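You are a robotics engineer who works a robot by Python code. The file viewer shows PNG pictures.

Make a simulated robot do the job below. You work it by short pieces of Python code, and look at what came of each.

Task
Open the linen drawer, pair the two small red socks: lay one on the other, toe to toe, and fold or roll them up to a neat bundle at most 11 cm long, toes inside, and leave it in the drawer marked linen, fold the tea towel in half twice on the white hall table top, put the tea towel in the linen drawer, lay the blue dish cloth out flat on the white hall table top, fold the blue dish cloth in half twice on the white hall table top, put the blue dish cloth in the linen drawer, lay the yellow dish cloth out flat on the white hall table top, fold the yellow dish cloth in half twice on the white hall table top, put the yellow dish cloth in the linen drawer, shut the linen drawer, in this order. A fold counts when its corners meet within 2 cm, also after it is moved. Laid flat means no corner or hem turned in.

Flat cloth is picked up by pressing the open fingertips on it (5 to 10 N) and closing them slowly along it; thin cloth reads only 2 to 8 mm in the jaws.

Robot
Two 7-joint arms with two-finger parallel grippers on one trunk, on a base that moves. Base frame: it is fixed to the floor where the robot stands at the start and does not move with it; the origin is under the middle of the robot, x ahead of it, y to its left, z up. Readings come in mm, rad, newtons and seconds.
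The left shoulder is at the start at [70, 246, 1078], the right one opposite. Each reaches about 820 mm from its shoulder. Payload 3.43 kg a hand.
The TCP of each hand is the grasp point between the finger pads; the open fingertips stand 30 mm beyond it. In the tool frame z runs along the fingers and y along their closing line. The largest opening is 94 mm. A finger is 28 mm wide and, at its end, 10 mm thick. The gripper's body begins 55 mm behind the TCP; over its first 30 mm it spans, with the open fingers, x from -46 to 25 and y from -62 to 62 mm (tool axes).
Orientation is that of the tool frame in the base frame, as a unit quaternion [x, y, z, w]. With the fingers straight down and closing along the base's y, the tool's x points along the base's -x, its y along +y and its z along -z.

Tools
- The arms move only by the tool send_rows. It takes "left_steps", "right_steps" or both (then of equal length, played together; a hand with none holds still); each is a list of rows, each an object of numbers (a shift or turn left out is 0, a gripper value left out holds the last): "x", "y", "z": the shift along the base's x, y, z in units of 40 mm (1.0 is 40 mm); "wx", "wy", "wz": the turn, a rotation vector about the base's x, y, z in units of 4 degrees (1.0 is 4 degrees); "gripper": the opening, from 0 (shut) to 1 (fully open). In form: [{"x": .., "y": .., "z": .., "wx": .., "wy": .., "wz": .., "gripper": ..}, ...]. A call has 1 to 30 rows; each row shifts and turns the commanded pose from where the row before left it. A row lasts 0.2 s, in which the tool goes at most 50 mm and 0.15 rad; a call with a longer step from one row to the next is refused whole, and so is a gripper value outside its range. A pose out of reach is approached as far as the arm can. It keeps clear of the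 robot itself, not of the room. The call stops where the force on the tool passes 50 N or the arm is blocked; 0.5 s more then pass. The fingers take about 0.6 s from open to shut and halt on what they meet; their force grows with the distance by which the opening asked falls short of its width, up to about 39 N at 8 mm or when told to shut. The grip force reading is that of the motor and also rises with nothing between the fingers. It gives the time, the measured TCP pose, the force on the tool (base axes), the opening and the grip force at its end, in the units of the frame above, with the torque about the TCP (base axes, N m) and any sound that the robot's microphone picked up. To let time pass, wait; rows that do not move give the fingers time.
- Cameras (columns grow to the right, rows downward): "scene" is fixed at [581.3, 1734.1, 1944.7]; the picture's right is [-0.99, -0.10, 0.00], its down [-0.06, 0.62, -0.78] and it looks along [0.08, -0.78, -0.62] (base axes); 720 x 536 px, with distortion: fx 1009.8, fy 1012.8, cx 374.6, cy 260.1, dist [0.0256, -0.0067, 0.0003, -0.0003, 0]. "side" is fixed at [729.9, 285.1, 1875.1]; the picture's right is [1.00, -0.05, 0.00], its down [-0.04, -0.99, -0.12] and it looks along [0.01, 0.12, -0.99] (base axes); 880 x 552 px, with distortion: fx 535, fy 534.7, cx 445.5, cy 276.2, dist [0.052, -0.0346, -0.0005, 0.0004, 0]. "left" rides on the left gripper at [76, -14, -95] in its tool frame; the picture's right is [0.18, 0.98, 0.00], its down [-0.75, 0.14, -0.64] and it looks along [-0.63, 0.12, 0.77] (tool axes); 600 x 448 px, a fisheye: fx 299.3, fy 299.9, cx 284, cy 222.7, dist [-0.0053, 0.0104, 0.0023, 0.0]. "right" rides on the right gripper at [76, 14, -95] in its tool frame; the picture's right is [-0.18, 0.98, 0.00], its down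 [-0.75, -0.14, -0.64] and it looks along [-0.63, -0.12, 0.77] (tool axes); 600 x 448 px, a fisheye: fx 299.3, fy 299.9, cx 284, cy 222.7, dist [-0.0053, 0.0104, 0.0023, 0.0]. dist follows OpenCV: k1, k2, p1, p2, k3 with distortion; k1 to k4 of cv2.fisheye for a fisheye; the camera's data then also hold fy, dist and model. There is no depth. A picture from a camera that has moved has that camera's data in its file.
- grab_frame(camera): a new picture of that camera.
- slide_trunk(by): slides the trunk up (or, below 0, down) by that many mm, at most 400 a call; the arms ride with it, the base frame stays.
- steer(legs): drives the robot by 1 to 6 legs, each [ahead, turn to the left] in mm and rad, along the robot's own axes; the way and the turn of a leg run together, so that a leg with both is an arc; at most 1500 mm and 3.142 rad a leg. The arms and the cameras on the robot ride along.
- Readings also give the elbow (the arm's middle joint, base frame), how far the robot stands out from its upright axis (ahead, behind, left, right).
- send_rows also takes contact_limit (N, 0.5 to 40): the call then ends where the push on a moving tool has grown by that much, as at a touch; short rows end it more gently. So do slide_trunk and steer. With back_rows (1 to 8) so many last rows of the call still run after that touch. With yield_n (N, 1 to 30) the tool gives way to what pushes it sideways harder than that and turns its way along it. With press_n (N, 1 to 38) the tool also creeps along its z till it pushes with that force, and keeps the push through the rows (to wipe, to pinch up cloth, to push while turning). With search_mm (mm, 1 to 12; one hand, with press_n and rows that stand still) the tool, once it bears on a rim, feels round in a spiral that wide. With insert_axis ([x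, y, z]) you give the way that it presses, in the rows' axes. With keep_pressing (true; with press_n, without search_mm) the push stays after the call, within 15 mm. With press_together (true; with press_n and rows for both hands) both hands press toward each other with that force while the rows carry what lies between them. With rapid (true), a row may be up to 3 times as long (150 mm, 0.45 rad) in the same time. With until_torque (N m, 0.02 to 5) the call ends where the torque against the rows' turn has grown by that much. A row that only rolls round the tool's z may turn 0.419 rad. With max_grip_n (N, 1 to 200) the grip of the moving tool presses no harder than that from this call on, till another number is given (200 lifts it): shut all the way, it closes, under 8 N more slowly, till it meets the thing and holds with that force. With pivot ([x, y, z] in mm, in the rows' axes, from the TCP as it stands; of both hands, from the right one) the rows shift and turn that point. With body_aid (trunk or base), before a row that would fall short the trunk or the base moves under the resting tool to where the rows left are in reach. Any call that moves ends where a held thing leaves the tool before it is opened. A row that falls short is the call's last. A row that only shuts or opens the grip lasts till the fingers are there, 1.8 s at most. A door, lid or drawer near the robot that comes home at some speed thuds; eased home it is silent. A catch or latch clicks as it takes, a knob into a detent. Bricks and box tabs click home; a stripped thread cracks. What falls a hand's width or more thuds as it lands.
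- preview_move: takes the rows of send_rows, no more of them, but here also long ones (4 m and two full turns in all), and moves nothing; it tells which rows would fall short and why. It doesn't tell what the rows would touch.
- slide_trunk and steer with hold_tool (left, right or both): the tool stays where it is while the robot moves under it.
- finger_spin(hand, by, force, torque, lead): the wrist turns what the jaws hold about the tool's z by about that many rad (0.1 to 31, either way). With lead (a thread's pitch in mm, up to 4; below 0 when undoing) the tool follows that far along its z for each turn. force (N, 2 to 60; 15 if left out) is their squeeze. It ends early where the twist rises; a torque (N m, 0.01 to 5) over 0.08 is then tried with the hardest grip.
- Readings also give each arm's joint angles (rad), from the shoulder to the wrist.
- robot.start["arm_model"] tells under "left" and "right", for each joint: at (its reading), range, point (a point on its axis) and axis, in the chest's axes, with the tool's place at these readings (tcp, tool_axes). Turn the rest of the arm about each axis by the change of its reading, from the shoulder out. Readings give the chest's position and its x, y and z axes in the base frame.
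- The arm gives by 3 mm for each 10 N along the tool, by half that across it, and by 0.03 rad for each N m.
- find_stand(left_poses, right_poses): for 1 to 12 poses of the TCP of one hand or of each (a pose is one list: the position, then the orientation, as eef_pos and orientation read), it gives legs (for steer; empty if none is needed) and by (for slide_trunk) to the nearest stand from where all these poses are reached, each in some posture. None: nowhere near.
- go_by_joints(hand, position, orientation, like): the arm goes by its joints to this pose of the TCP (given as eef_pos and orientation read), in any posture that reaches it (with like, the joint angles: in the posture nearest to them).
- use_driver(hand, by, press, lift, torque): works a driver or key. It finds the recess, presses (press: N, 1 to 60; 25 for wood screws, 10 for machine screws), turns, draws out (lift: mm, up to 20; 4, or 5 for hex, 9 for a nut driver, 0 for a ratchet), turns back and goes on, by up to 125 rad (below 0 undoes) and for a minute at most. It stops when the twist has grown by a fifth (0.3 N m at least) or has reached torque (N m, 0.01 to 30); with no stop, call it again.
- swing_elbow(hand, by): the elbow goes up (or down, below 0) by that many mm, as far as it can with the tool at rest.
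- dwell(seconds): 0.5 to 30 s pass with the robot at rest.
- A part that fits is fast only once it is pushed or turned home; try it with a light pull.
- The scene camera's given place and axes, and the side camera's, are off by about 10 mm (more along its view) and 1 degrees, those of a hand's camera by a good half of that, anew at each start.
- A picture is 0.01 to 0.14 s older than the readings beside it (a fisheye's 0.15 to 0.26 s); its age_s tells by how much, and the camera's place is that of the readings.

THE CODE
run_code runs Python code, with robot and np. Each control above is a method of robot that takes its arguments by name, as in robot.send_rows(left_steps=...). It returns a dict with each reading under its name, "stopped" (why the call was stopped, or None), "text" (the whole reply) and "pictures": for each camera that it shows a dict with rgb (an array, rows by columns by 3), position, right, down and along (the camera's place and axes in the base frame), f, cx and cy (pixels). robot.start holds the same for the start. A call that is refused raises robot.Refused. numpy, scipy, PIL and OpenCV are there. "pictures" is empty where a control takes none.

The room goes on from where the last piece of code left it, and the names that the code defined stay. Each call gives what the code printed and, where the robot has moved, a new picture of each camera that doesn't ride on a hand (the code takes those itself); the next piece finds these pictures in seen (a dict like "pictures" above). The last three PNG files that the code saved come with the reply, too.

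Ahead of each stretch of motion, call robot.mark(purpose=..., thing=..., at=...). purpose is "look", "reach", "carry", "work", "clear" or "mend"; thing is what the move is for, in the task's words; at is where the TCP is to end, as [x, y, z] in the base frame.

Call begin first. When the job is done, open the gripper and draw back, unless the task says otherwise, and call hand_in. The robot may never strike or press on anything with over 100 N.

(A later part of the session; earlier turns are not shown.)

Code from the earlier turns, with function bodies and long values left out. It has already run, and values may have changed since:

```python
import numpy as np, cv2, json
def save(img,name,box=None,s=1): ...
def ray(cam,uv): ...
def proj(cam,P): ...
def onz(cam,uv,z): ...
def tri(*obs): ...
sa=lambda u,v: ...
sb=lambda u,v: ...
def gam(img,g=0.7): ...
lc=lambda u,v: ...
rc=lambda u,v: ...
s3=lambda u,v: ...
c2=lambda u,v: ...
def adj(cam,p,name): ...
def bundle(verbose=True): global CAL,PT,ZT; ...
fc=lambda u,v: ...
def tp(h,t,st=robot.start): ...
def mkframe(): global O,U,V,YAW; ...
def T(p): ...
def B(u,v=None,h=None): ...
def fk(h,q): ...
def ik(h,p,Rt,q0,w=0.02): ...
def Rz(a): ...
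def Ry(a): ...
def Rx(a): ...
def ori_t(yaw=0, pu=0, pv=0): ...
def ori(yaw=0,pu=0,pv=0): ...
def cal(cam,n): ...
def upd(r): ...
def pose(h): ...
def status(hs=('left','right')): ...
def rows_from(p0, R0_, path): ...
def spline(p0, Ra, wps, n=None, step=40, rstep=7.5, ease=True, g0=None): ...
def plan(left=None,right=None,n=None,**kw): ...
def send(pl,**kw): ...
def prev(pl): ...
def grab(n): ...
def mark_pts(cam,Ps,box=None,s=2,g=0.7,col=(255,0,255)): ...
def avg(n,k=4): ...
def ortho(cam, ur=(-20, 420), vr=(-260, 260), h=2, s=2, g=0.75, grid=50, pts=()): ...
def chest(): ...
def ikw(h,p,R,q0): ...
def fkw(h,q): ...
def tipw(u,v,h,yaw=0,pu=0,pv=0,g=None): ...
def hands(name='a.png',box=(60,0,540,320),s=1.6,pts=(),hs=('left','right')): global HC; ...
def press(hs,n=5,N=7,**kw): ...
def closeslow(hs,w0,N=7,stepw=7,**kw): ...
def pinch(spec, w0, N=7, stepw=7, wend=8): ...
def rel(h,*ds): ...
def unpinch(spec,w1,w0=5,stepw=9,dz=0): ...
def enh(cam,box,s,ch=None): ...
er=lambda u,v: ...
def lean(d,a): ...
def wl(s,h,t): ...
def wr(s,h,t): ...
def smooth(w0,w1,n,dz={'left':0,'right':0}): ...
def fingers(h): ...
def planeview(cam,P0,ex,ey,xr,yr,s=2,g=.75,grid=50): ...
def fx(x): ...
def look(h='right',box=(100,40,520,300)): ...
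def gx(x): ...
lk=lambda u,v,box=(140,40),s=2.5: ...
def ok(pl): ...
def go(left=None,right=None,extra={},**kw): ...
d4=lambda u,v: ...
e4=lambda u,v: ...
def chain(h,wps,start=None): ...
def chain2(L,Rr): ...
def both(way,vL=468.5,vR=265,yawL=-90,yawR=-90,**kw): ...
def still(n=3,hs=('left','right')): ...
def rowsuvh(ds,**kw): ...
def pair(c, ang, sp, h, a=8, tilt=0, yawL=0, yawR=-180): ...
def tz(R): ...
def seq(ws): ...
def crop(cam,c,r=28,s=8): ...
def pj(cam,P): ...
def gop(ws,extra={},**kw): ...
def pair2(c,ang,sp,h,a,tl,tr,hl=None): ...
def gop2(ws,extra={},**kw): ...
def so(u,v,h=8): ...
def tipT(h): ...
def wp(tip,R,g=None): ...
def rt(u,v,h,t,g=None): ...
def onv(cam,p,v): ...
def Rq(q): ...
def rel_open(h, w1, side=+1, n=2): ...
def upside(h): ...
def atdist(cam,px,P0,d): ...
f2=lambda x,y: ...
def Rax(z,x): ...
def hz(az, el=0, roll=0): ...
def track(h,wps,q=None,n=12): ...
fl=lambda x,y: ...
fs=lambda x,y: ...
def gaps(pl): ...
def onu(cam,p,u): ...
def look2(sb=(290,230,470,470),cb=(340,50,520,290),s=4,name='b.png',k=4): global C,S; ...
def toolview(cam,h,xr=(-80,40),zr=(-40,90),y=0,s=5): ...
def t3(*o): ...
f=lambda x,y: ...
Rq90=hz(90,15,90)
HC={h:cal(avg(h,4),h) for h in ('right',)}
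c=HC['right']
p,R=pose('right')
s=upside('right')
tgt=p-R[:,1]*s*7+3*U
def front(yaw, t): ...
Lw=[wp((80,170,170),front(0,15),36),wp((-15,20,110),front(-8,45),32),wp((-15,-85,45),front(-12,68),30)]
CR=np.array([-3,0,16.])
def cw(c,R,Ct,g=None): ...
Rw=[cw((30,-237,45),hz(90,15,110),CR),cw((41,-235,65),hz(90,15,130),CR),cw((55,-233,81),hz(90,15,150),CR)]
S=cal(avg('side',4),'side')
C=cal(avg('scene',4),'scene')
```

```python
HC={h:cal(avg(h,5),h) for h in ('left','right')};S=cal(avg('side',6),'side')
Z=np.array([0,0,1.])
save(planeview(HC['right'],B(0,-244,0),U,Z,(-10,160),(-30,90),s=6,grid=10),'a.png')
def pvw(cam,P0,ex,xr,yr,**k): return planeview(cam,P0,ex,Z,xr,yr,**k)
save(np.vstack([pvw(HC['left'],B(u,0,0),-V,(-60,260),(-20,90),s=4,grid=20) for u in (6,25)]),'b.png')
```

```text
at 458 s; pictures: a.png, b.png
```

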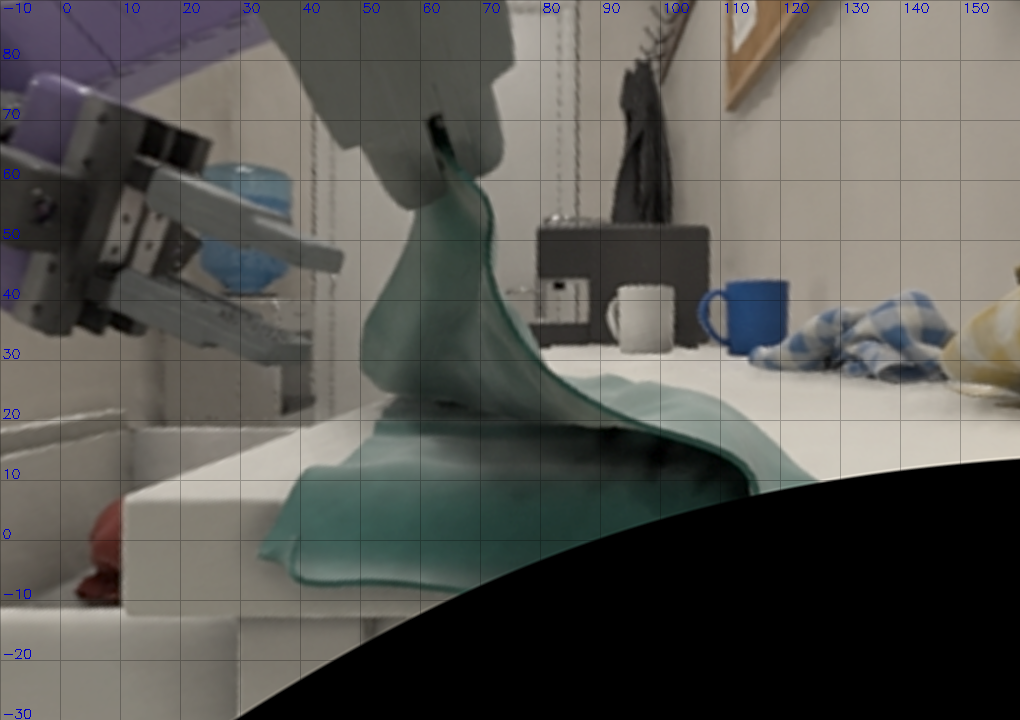

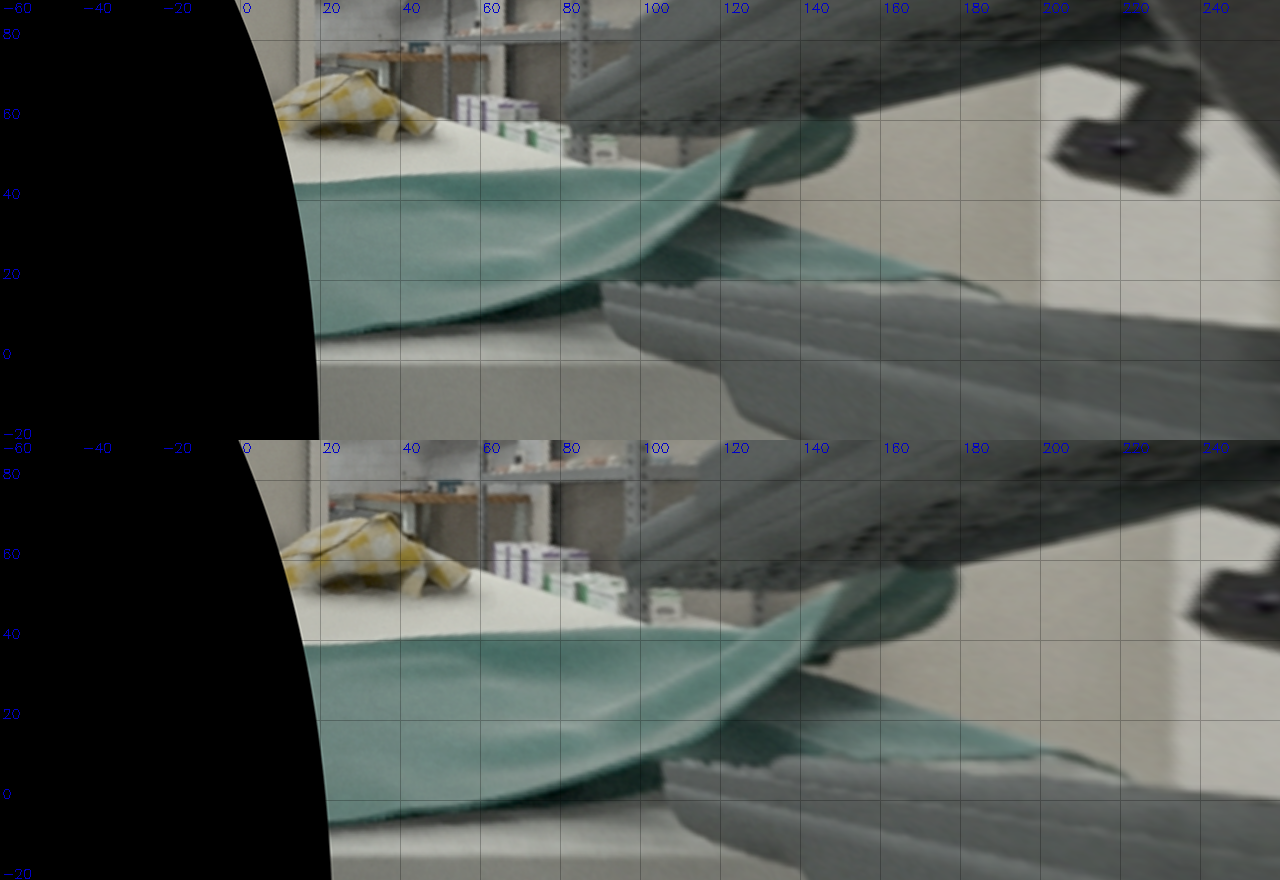

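```python
Lw=[wp((0,-115,36),front(-12,68)),wp((40,-122,32.5),front(-10,68)),wp((46,-100,32.5),front(-8,68)),wp((44,-50,32.5),front(-3,68)),wp((41,0,32.5),front(2,68)),wp((38,22,32.5),front(5,68))]
print(chain('left',Lw))
robot.mark(purpose='mend',thing='tea towel',at=[float(x) for x in Lw[-1][0]])
go(left=Lw[:4],step=14);status(['left'])
S=cal(avg('side',4),'side')
save(ortho(S,(-60,220),(-320,120),h=6,s=2),'b.png')
hands('a.png',(0,0,600,448),1.4)
```

```text
every row is in reach
left tcp [ 16.  -48.6  43.8] tip [ 43.8 -50.2  32.4] z [ 0.92 -0.06 -0.38] x [0.06 1.   0.  ] F [ 1.6 -0.2  0.6] w 28.8 g 0.1 q [ 1.49 -0.1   0.98  1.84 -2.19 -2.05  1.32]
t 461.2 stopped None chest [-413.   28.  330.]
at 461 s; pictures: scene, side, b.png, a.png
```

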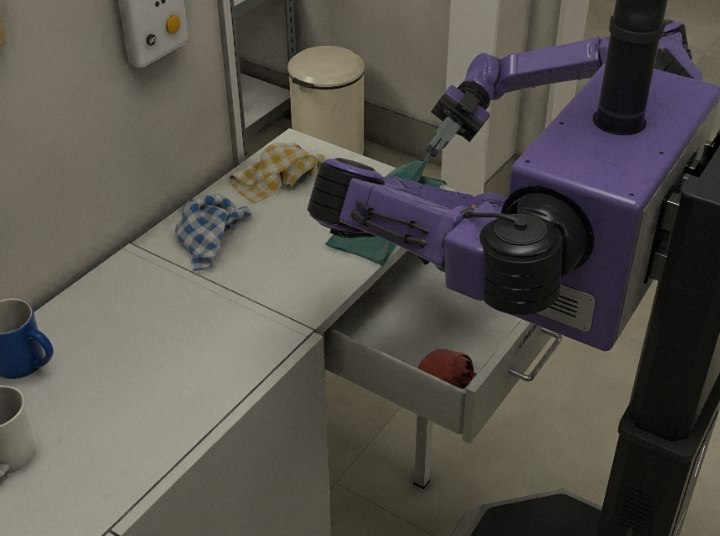

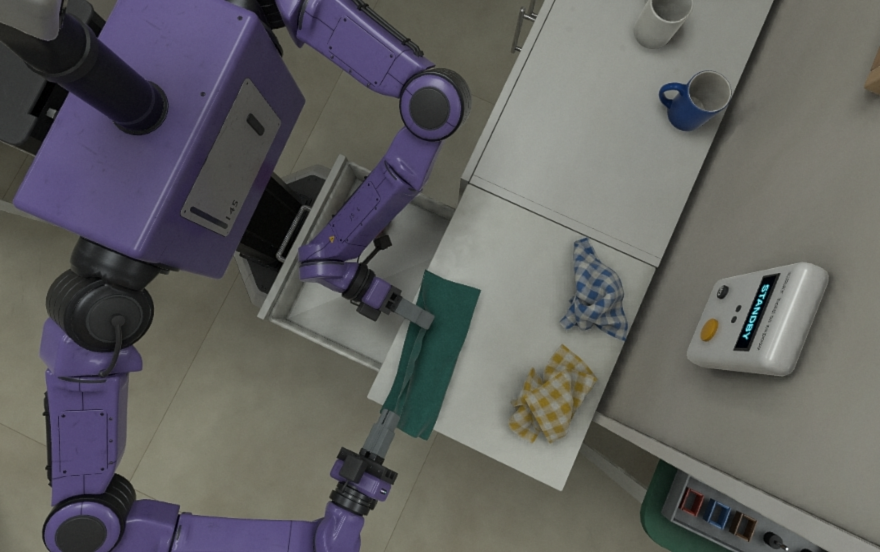

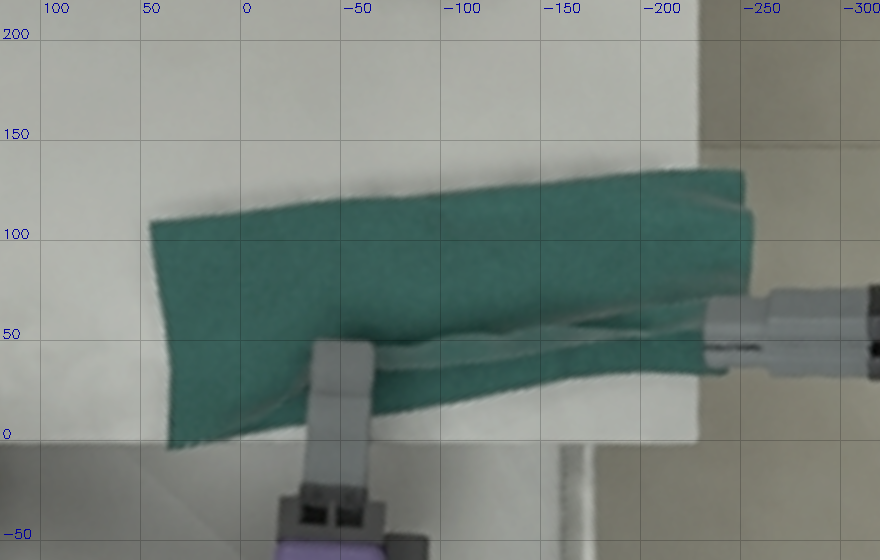

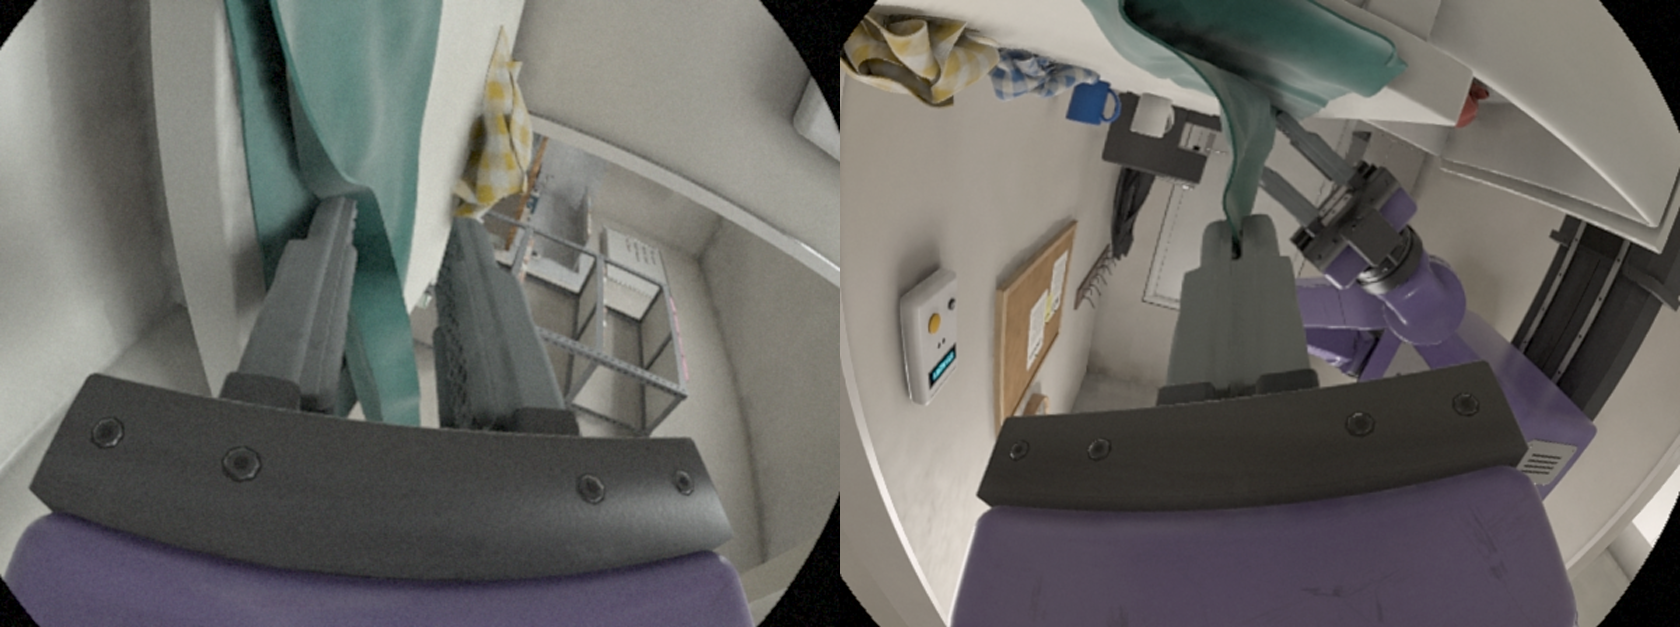

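```python
Lw=[wp((15,-50,33),front(-3,68)),wp((-25,-50,50),front(-3,68))]
robot.mark(purpose='clear',thing='tea towel',at=[float(x) for x in Lw[-1][0]])
go(left=Lw,step=18)
Rw=[cw((90,-220,96),hz(90,18,158),CR),cw((125,-205,97),hz(90,20,165),CR),cw((150,-196,84),hz(90,20,175),CR)]
robot.mark(purpose='mend',thing='tea towel',at=[float(x) for x in Rw[-1][0]])
go(right=Rw,step=16);status()
S=cal(avg('side',4),'side');C=cal(avg('scene',4),'scene')
save(ortho(S,(-60,220),(-320,120),h=6,s=2),'b.png')
hands('a.png',(0,0,600,448),1.4)
```

```text
left tcp [-52.7 -49.8  61.4] tip [-24.9 -51.1  50.2] z [ 0.93 -0.04 -0.37] x [0.05 1.   0.01] F [2.  0.1 0.1] w 28.8 g 0.1 q [ 1.38 -0.12  1.06  1.98 -1.99 -2.47  1.52]
right tcp [ 150.1 -212.1   86.8] tip [ 150.2 -184.    76.5] z [ 0.    0.94 -0.34] x [ 0.09 -0.34 -0.94] F [ 1.8 -2.1  1.1] w 1.8 g 39.0 q [0.94 0.99 2.   1.24 2.11 1.52 0.91]
t 464.7 stopped None chest [-413.   28.  329.]
at 465 s; pictures: scene, side, b.png, a.png
```

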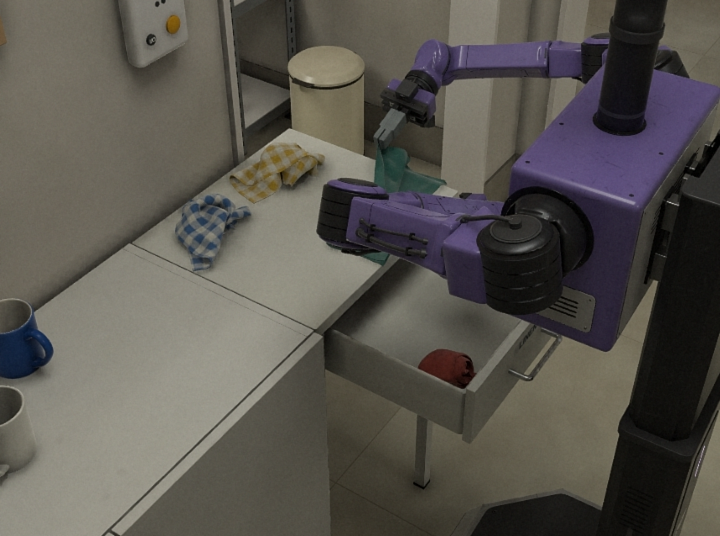

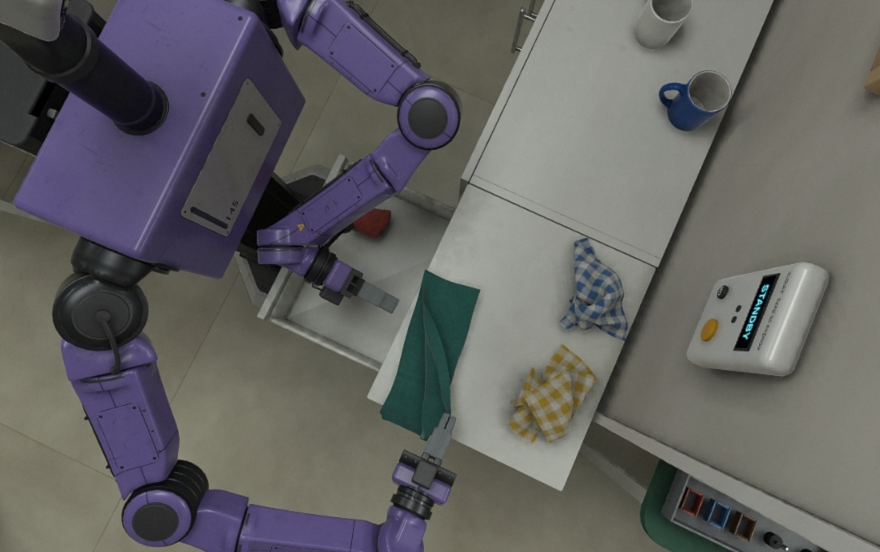

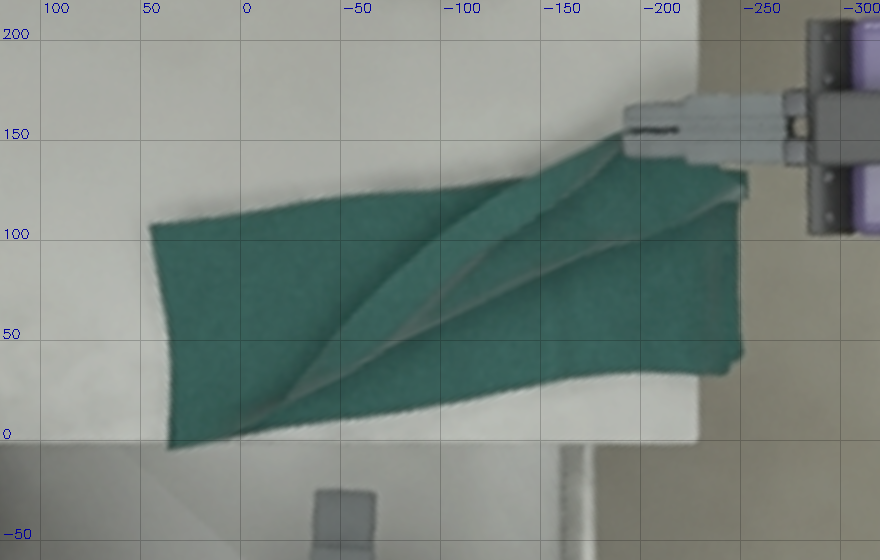

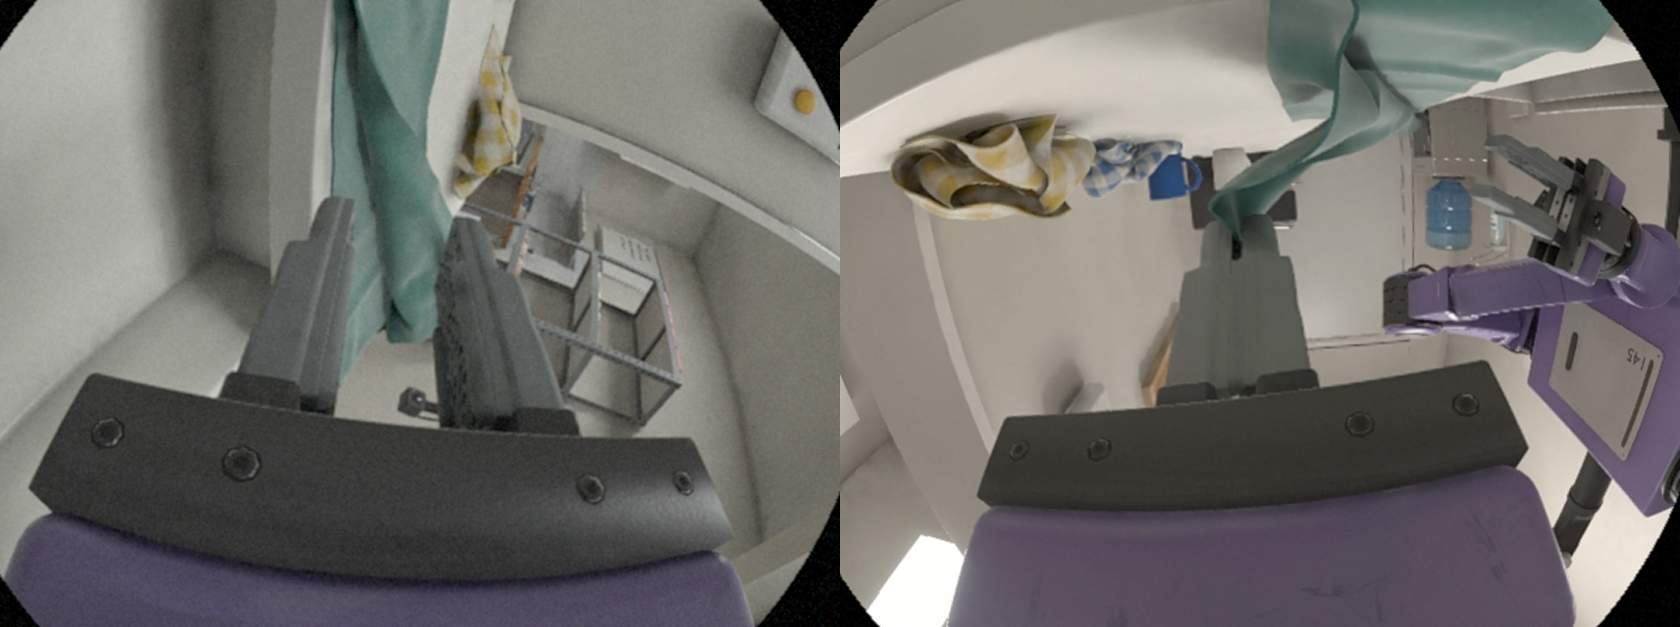

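```python
HC={h:cal(avg(h,5),h) for h in ('left','right')};S=cal(avg('side',8),'side');C=cal(avg('scene',8),'scene')
save(np.hstack([planeview(HC['right'],B(0,-244,0),U,Z,(80,190),(-10,100),s=6,grid=10),cv2.resize(gam(HC['right']['rgb'],.6)[0:165,230:430],None,fx=4,fy=4,interpolation=cv2.INTER_CUBIC)]),'a.png')
save(np.hstack([crop(C,pj(C,B(125,-238,30)),36,10),crop(S,so(125,-238,10),30,12)]),'b.png')
save(gam(HC['left']['rgb'],.55),'c.png',(230,150,350,270),7)
```

```text
at 465 s; pictures: a.png, b.png, c.png
```

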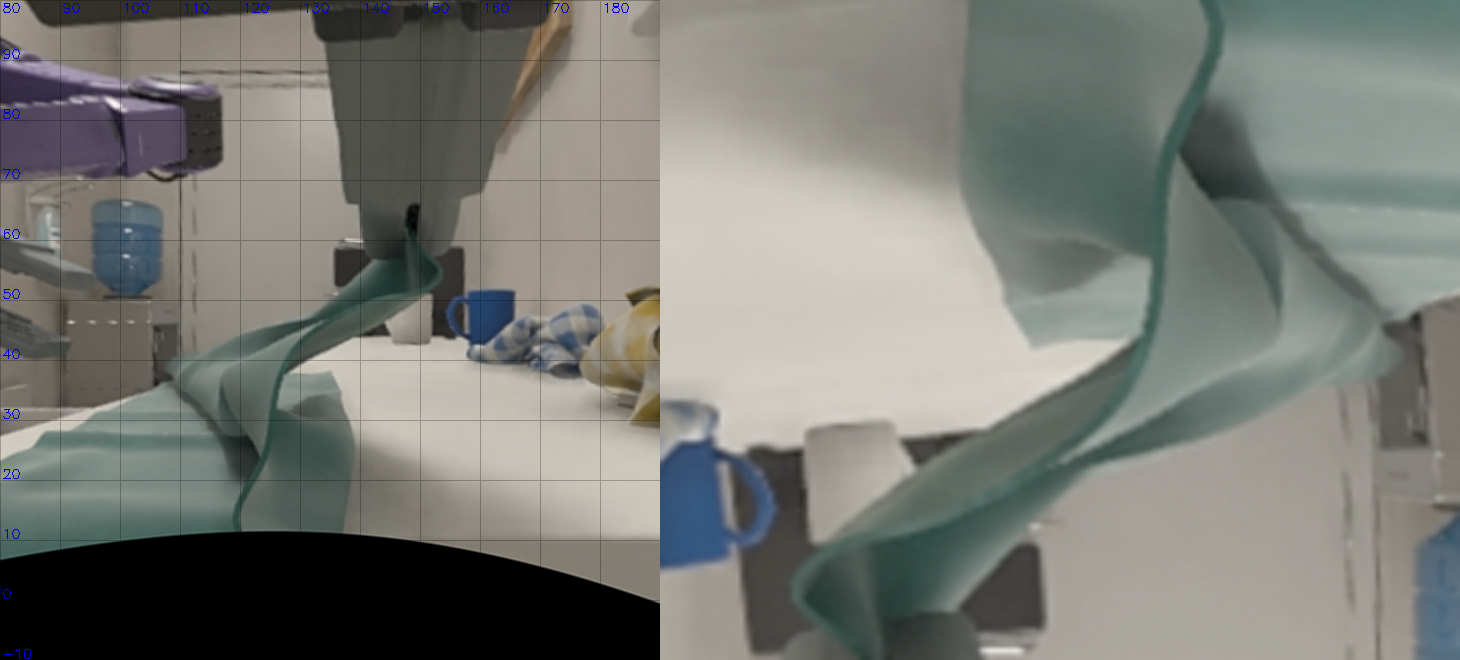

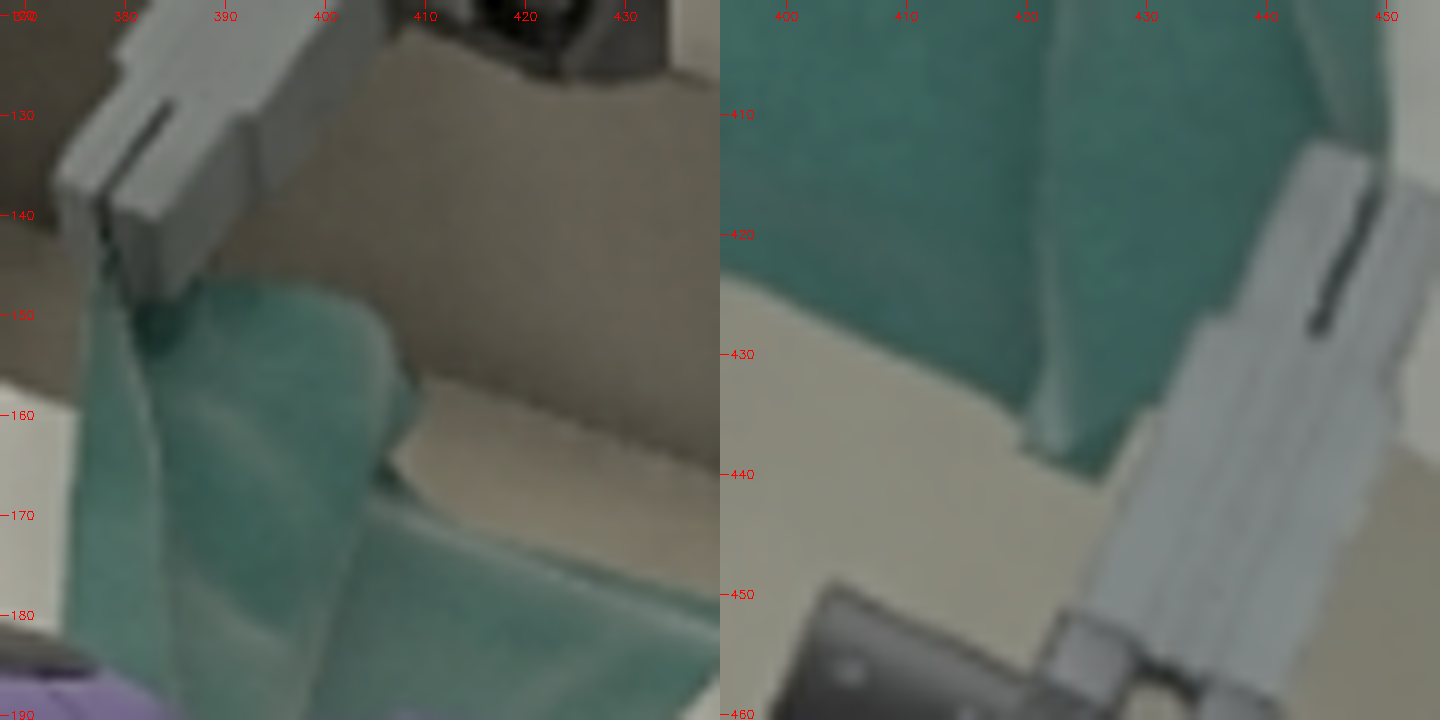

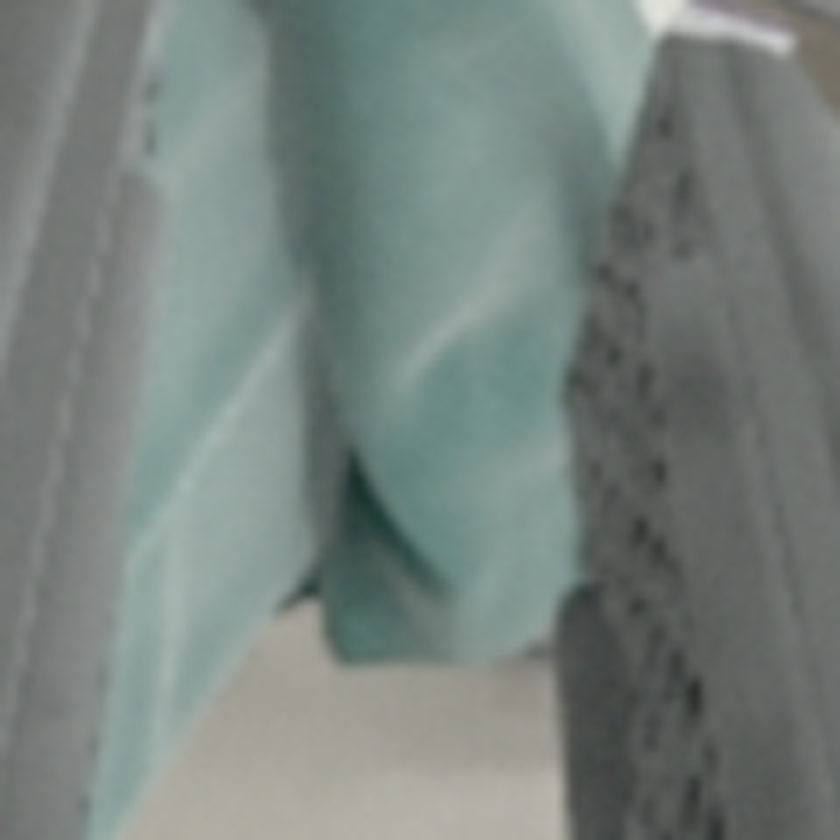

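```python
def tl(az,t,cam=-90): return hz(az,90-t,cam)
for az,t in [(0,40),(-20,40),(-35,40),(-45,40),(-45,50),(-60,40),(-30,25),(-90,25)]:
    Lw=[wp((10,-110,70),tl(az/2,(68+t)/2)),wp((65,-208,40),tl(az,t)),wp((65,-208,14),tl(az,t)),wp((150,-205,14),tl(az,t))]
    Rw=[cw((90,-225,75),hz(90,18,140),CR),cw((35,-249,22),hz(90,18,95),CR)]+[cw((35,-249,22),hz(90,18,95),CR)]*2
    print(az,t,chain2(Lw,Rw)[:260])
```

```text
0 40 left hand would fall short: row 2, 3, 4 (row 2: the arm would meet the robot's body; short by 28.0 mm and 0.052 rad; no clear posture reaches the last pose from here; it does with the tool turned by [-0.419, -0.192, -0.244] rad about the base axes; with body_a
-20 40 every row is in reach
-35 40 every row is in reach
-45 40 every row is in reach
-45 50 every row is in reach
-60 40 every row is in reach
-30 25 left hand would fall short: row 4 (row 4: the arm would meet the robot's body; short by 41.0 mm and 0.0 rad; no clear posture reaches the last pose from here; it does with the base 100.0 mm ahead and 0.0 to the left; it does with the tool turned by [-0.227, -0
-90 25 left hand would fall short: row 4 (row 4: joint 2 at its end (1 is at the shoulder); short by 45.0 mm and 0.0 rad; no clear posture reaches the last pose from here; it does with the base 100.0 mm ahead and 0.0 to the left; it does with the tool turned by [-0.4
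at 465 s; pictures: scene, side
```

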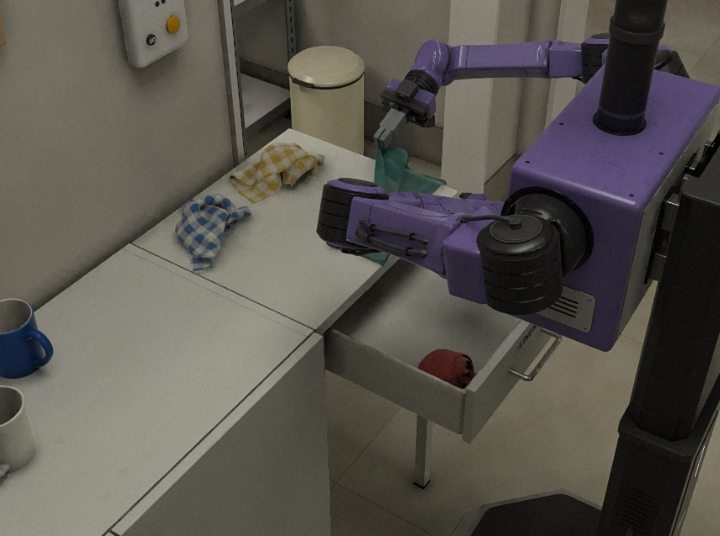

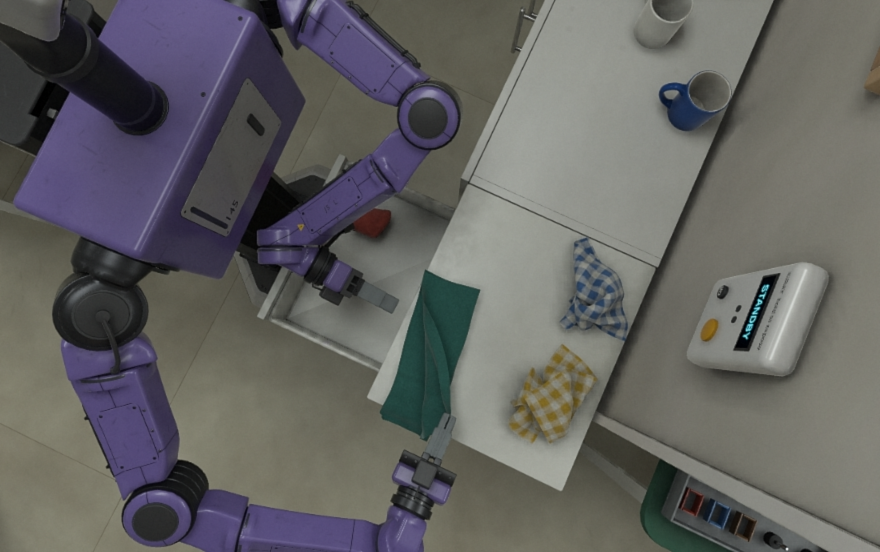

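```python
Rw=[cw((120,-207,90),hz(90,20,165),CR),cw((85,-224,76),hz(90,19,145),CR),cw((55,-240,50),hz(90,18,122),CR),cw((39,-247,28),hz(90,17,103),CR),cw((35,-248,20),hz(90,16,96),CR)]
robot.mark(purpose='work',thing='tea towel',at=[float(x) for x in Rw[-1][0]])
go(right=Rw,step=18);status(['right'])
S=cal(avg('side',6),'side');HC={h:cal(avg(h,4),h) for h in ('left','right')}
save(ortho(S,(-60,220),(-320,120),h=6,s=2),'b.png')
save(planeview(HC['right'],B(0,-248,0),U,Z,(-10,160),(-30,50),s=7,grid=10),'a.png')
save(gam(HC['left']['rgb'],.55),'c.png',(150,0,450,300),3)
```

```text
right tcp [  38.2 -263.5   24.3] tip [  38.2 -234.7   16. ] z [-0.    0.96 -0.27] x [ 0.99 -0.03 -0.1 ] F [ 2.3 -2.7  1.7] w 1.8 g 38.7 q [ 0.48  1.24  2.19  1.46  2.27  1.5  -0.74]
t 467.9 stopped None chest [-413.   28.  329.]
at 468 s; pictures: scene, side, b.png, a.png, c.png
```

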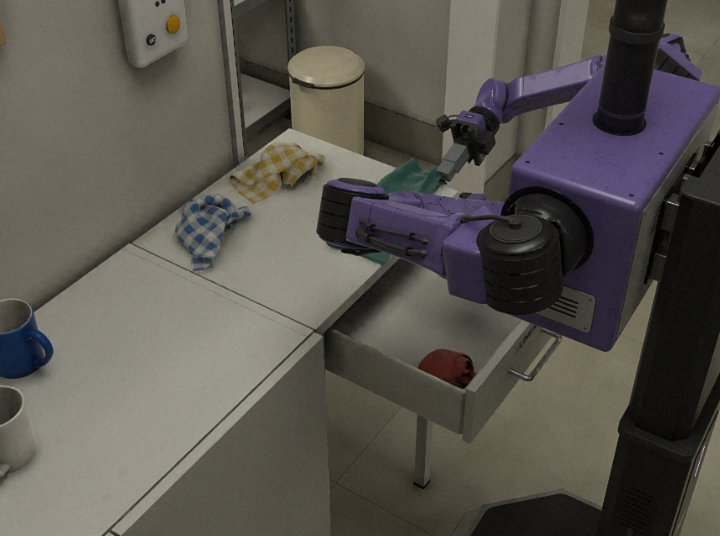

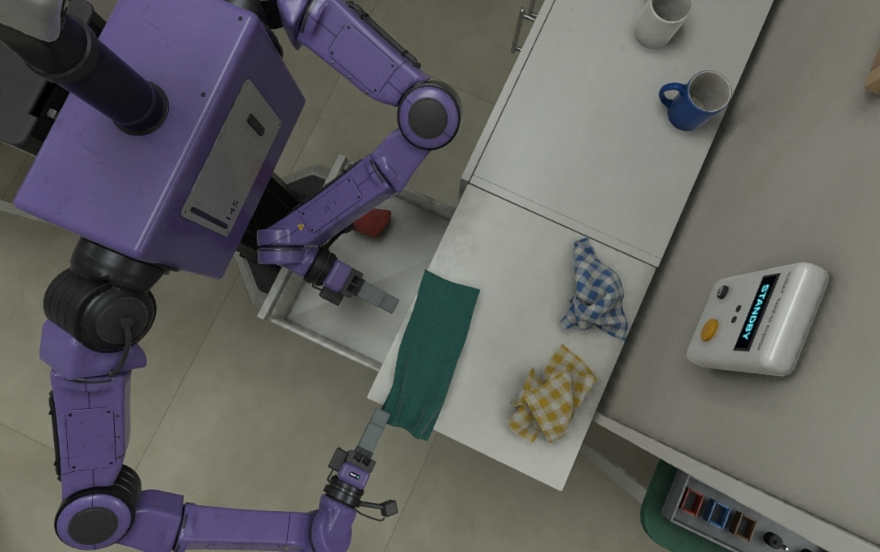

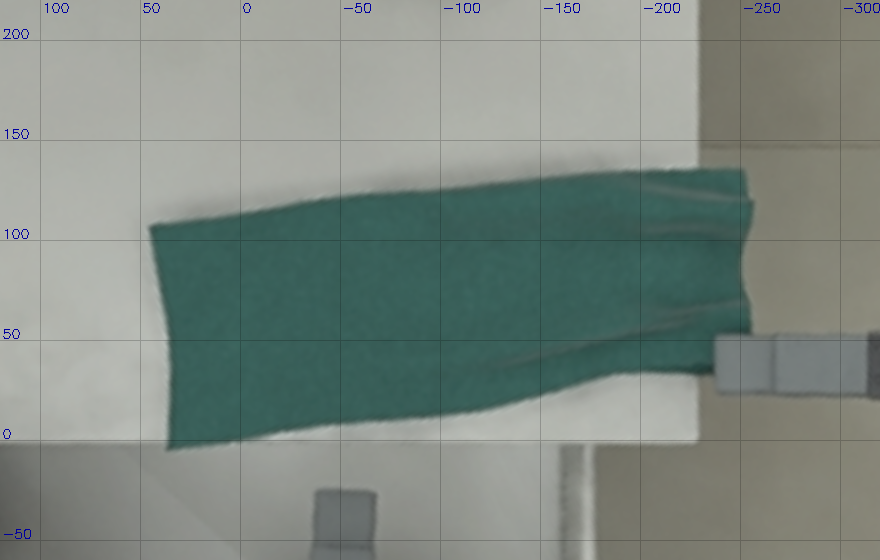

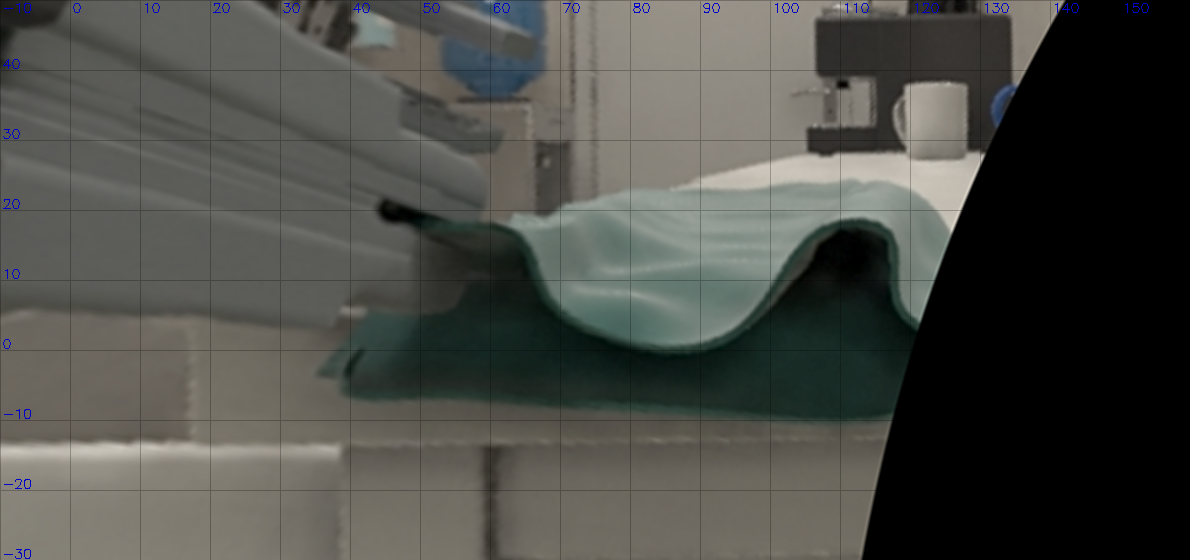

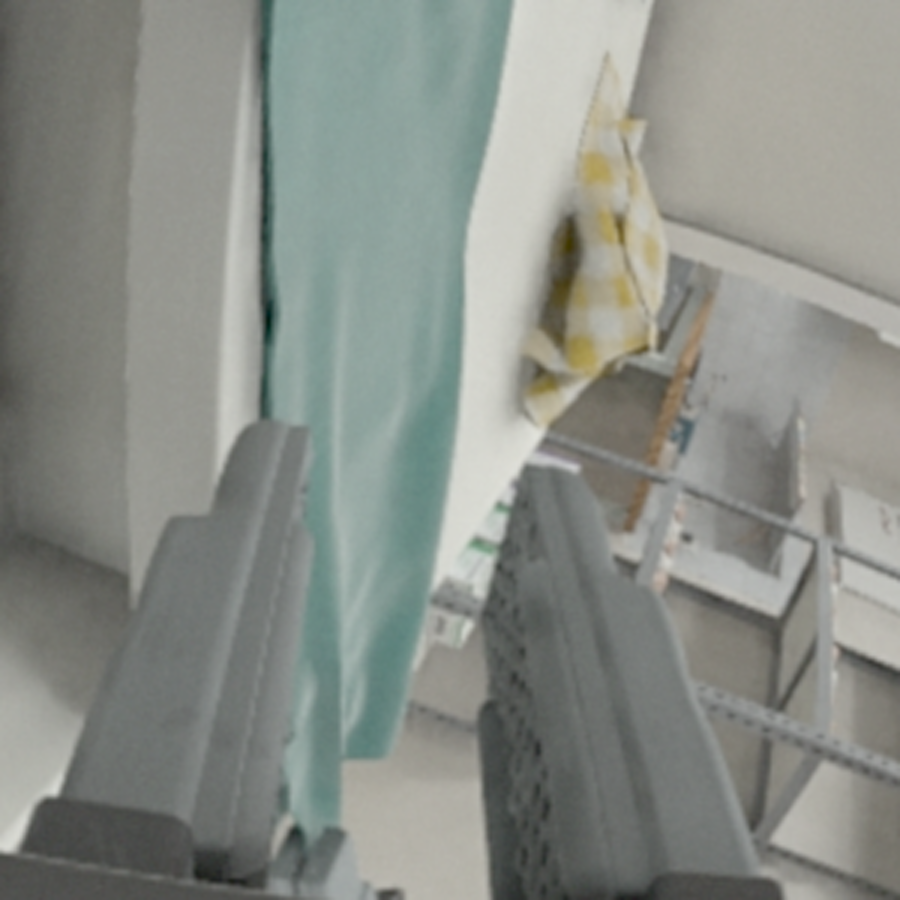

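```python
RL=tl(-28,40)
Lw=[wp((15,-120,65),tl(-15,54),12),wp((72,-205,45),RL,0),wp((86,-217,19),RL,0)]
print(chain('left',Lw+[wp((155,-216,13),RL)]))
robot.mark(purpose='mend',thing='tea towel',at=[float(x) for x in wp((155,-216,13),RL)[0]])
go(left=Lw,step=30);status(['left'])
r=send({'left_steps':[{} for _ in range(4)]},press_n=3,insert_axis=[0,0,-1]);status(['left'])
HC={h:cal(avg(h,4),h) for h in ('right',)}
save(planeview(HC['right'],B(0,-248,0),U,Z,(-10,160),(-30,50),s=7,grid=10),'a.png')
```

```text
every row is in reach
left tcp [  68.8 -207.3   42. ] tip [  85.8 -216.3   19. ] z [ 0.57 -0.3  -0.77] x [ 0.46  0.89 -0.  ] F [ 0.5  0.1 -0.4] w 0.0 g 30.4 q [ 1.44 -0.32  1.26  1.21 -1.98 -1.17  0.1 ]
t 470.4 stopped None chest [-413.   28.  329.]
left tcp [  68.6 -207.2   37. ] tip [  85.7 -216.2   14. ] z [ 0.57 -0.3  -0.77] x [ 0.46  0.89 -0.  ] F [ 1.3 -0.7 -0.6] w 0.0 g 30.5 q [ 1.44 -0.33  1.25  1.2  -1.99 -1.16  0.1 ]
t 471.6 stopped None chest [-413.   28.  329.]
at 472 s; pictures: scene, side, a.png
```

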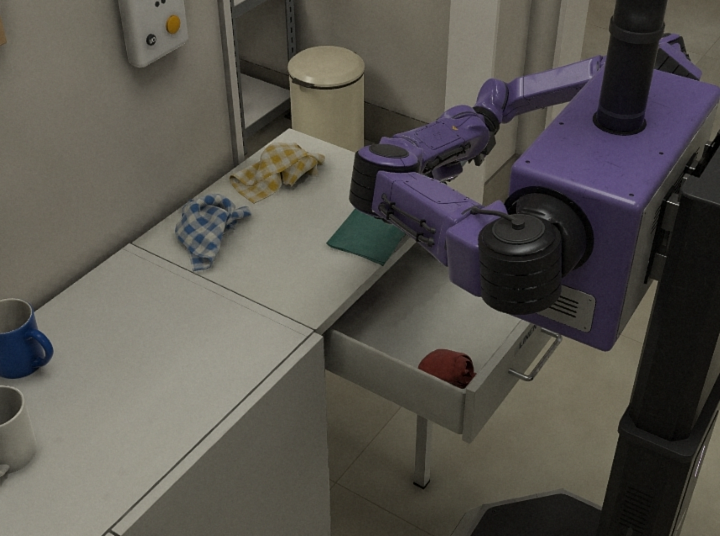

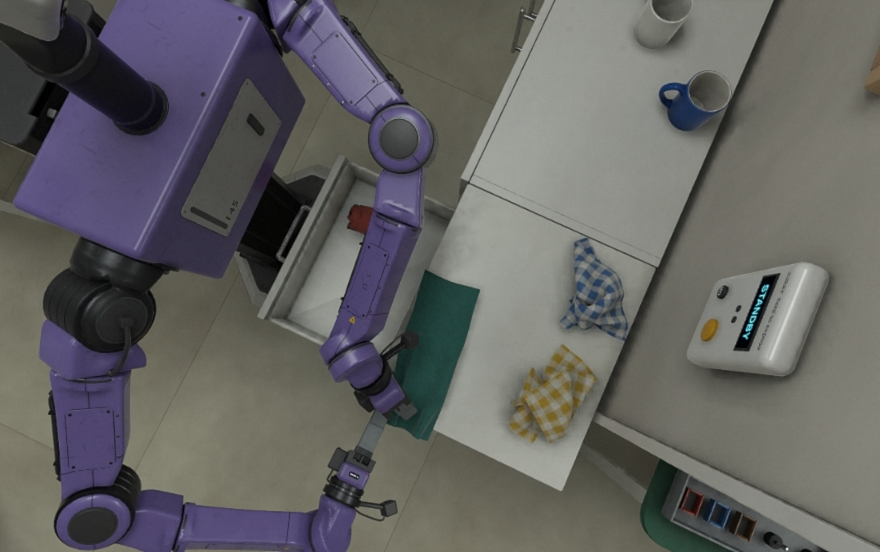

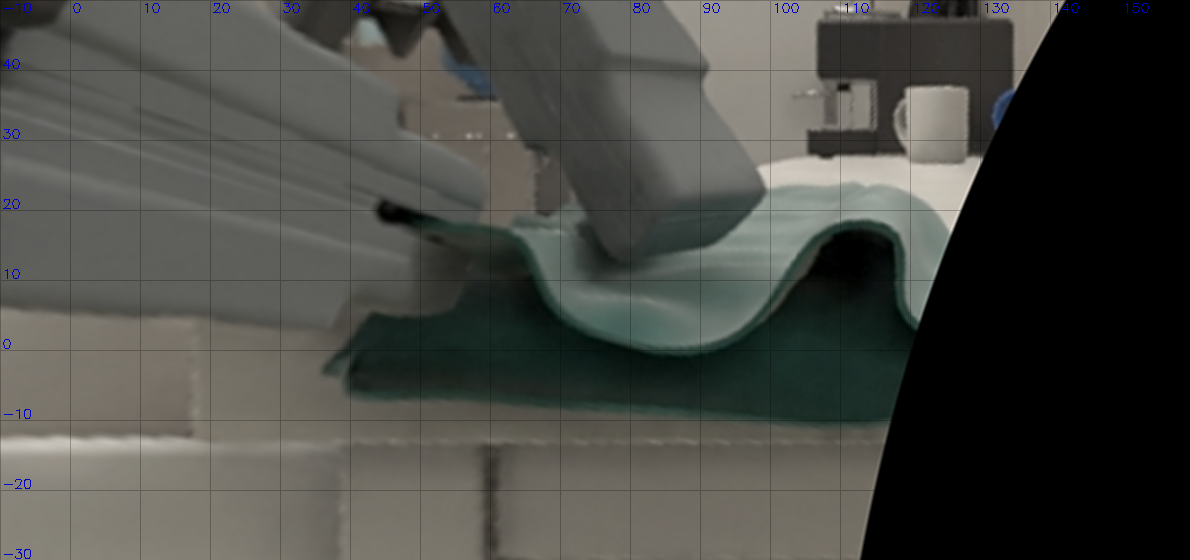

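```python
def mv(du=0,dv=0,dh=0,**k):
    D=(du*U+dv*V+np.array([0,0,dh]))/40;return dict(x=float(D[0]),y=float(D[1]),z=float(D[2]),**k)
r=send({'left_steps':[mv(dh=-1),{},mv(3),mv(5),mv(6),mv(6),mv(6),mv(6),mv(4)]},press_n=2.5,insert_axis=[0,0,-1]);status()
HC={h:cal(avg(h,4),h) for h in ('right',)};S=cal(avg('side',6),'side')
save(planeview(HC['right'],B(0,-248,0),U,Z,(-10,160),(-30,50),s=7,grid=10),'a.png')
save(ortho(S,(-20,200),(-320,-60),h=6,s=3),'b.png')
```

```text
left tcp [ 103.4 -207.8   34. ] tip [ 120.4 -216.9   11. ] z [ 0.57 -0.3  -0.77] x [ 0.47  0.88 -0.  ] F [-2.3 -0.2  2.9] w 0.0 g 30.6 q [ 1.42 -0.36  1.24  1.04 -1.95 -1.06 -0.04]
right tcp [  38.4 -263.1   24.2] tip [  38.4 -234.2   15.9] z [-0.    0.96 -0.27] x [ 0.99 -0.03 -0.11] F [ 3.7 -2.7  0.7] w 1.8 g 39.1 q [ 0.48  1.24  2.19  1.46  2.27  1.5  -0.74]
t 473.8 stopped None chest [-413.   28.  329.]
at 474 s; pictures: scene, side, a.png, b.png
```

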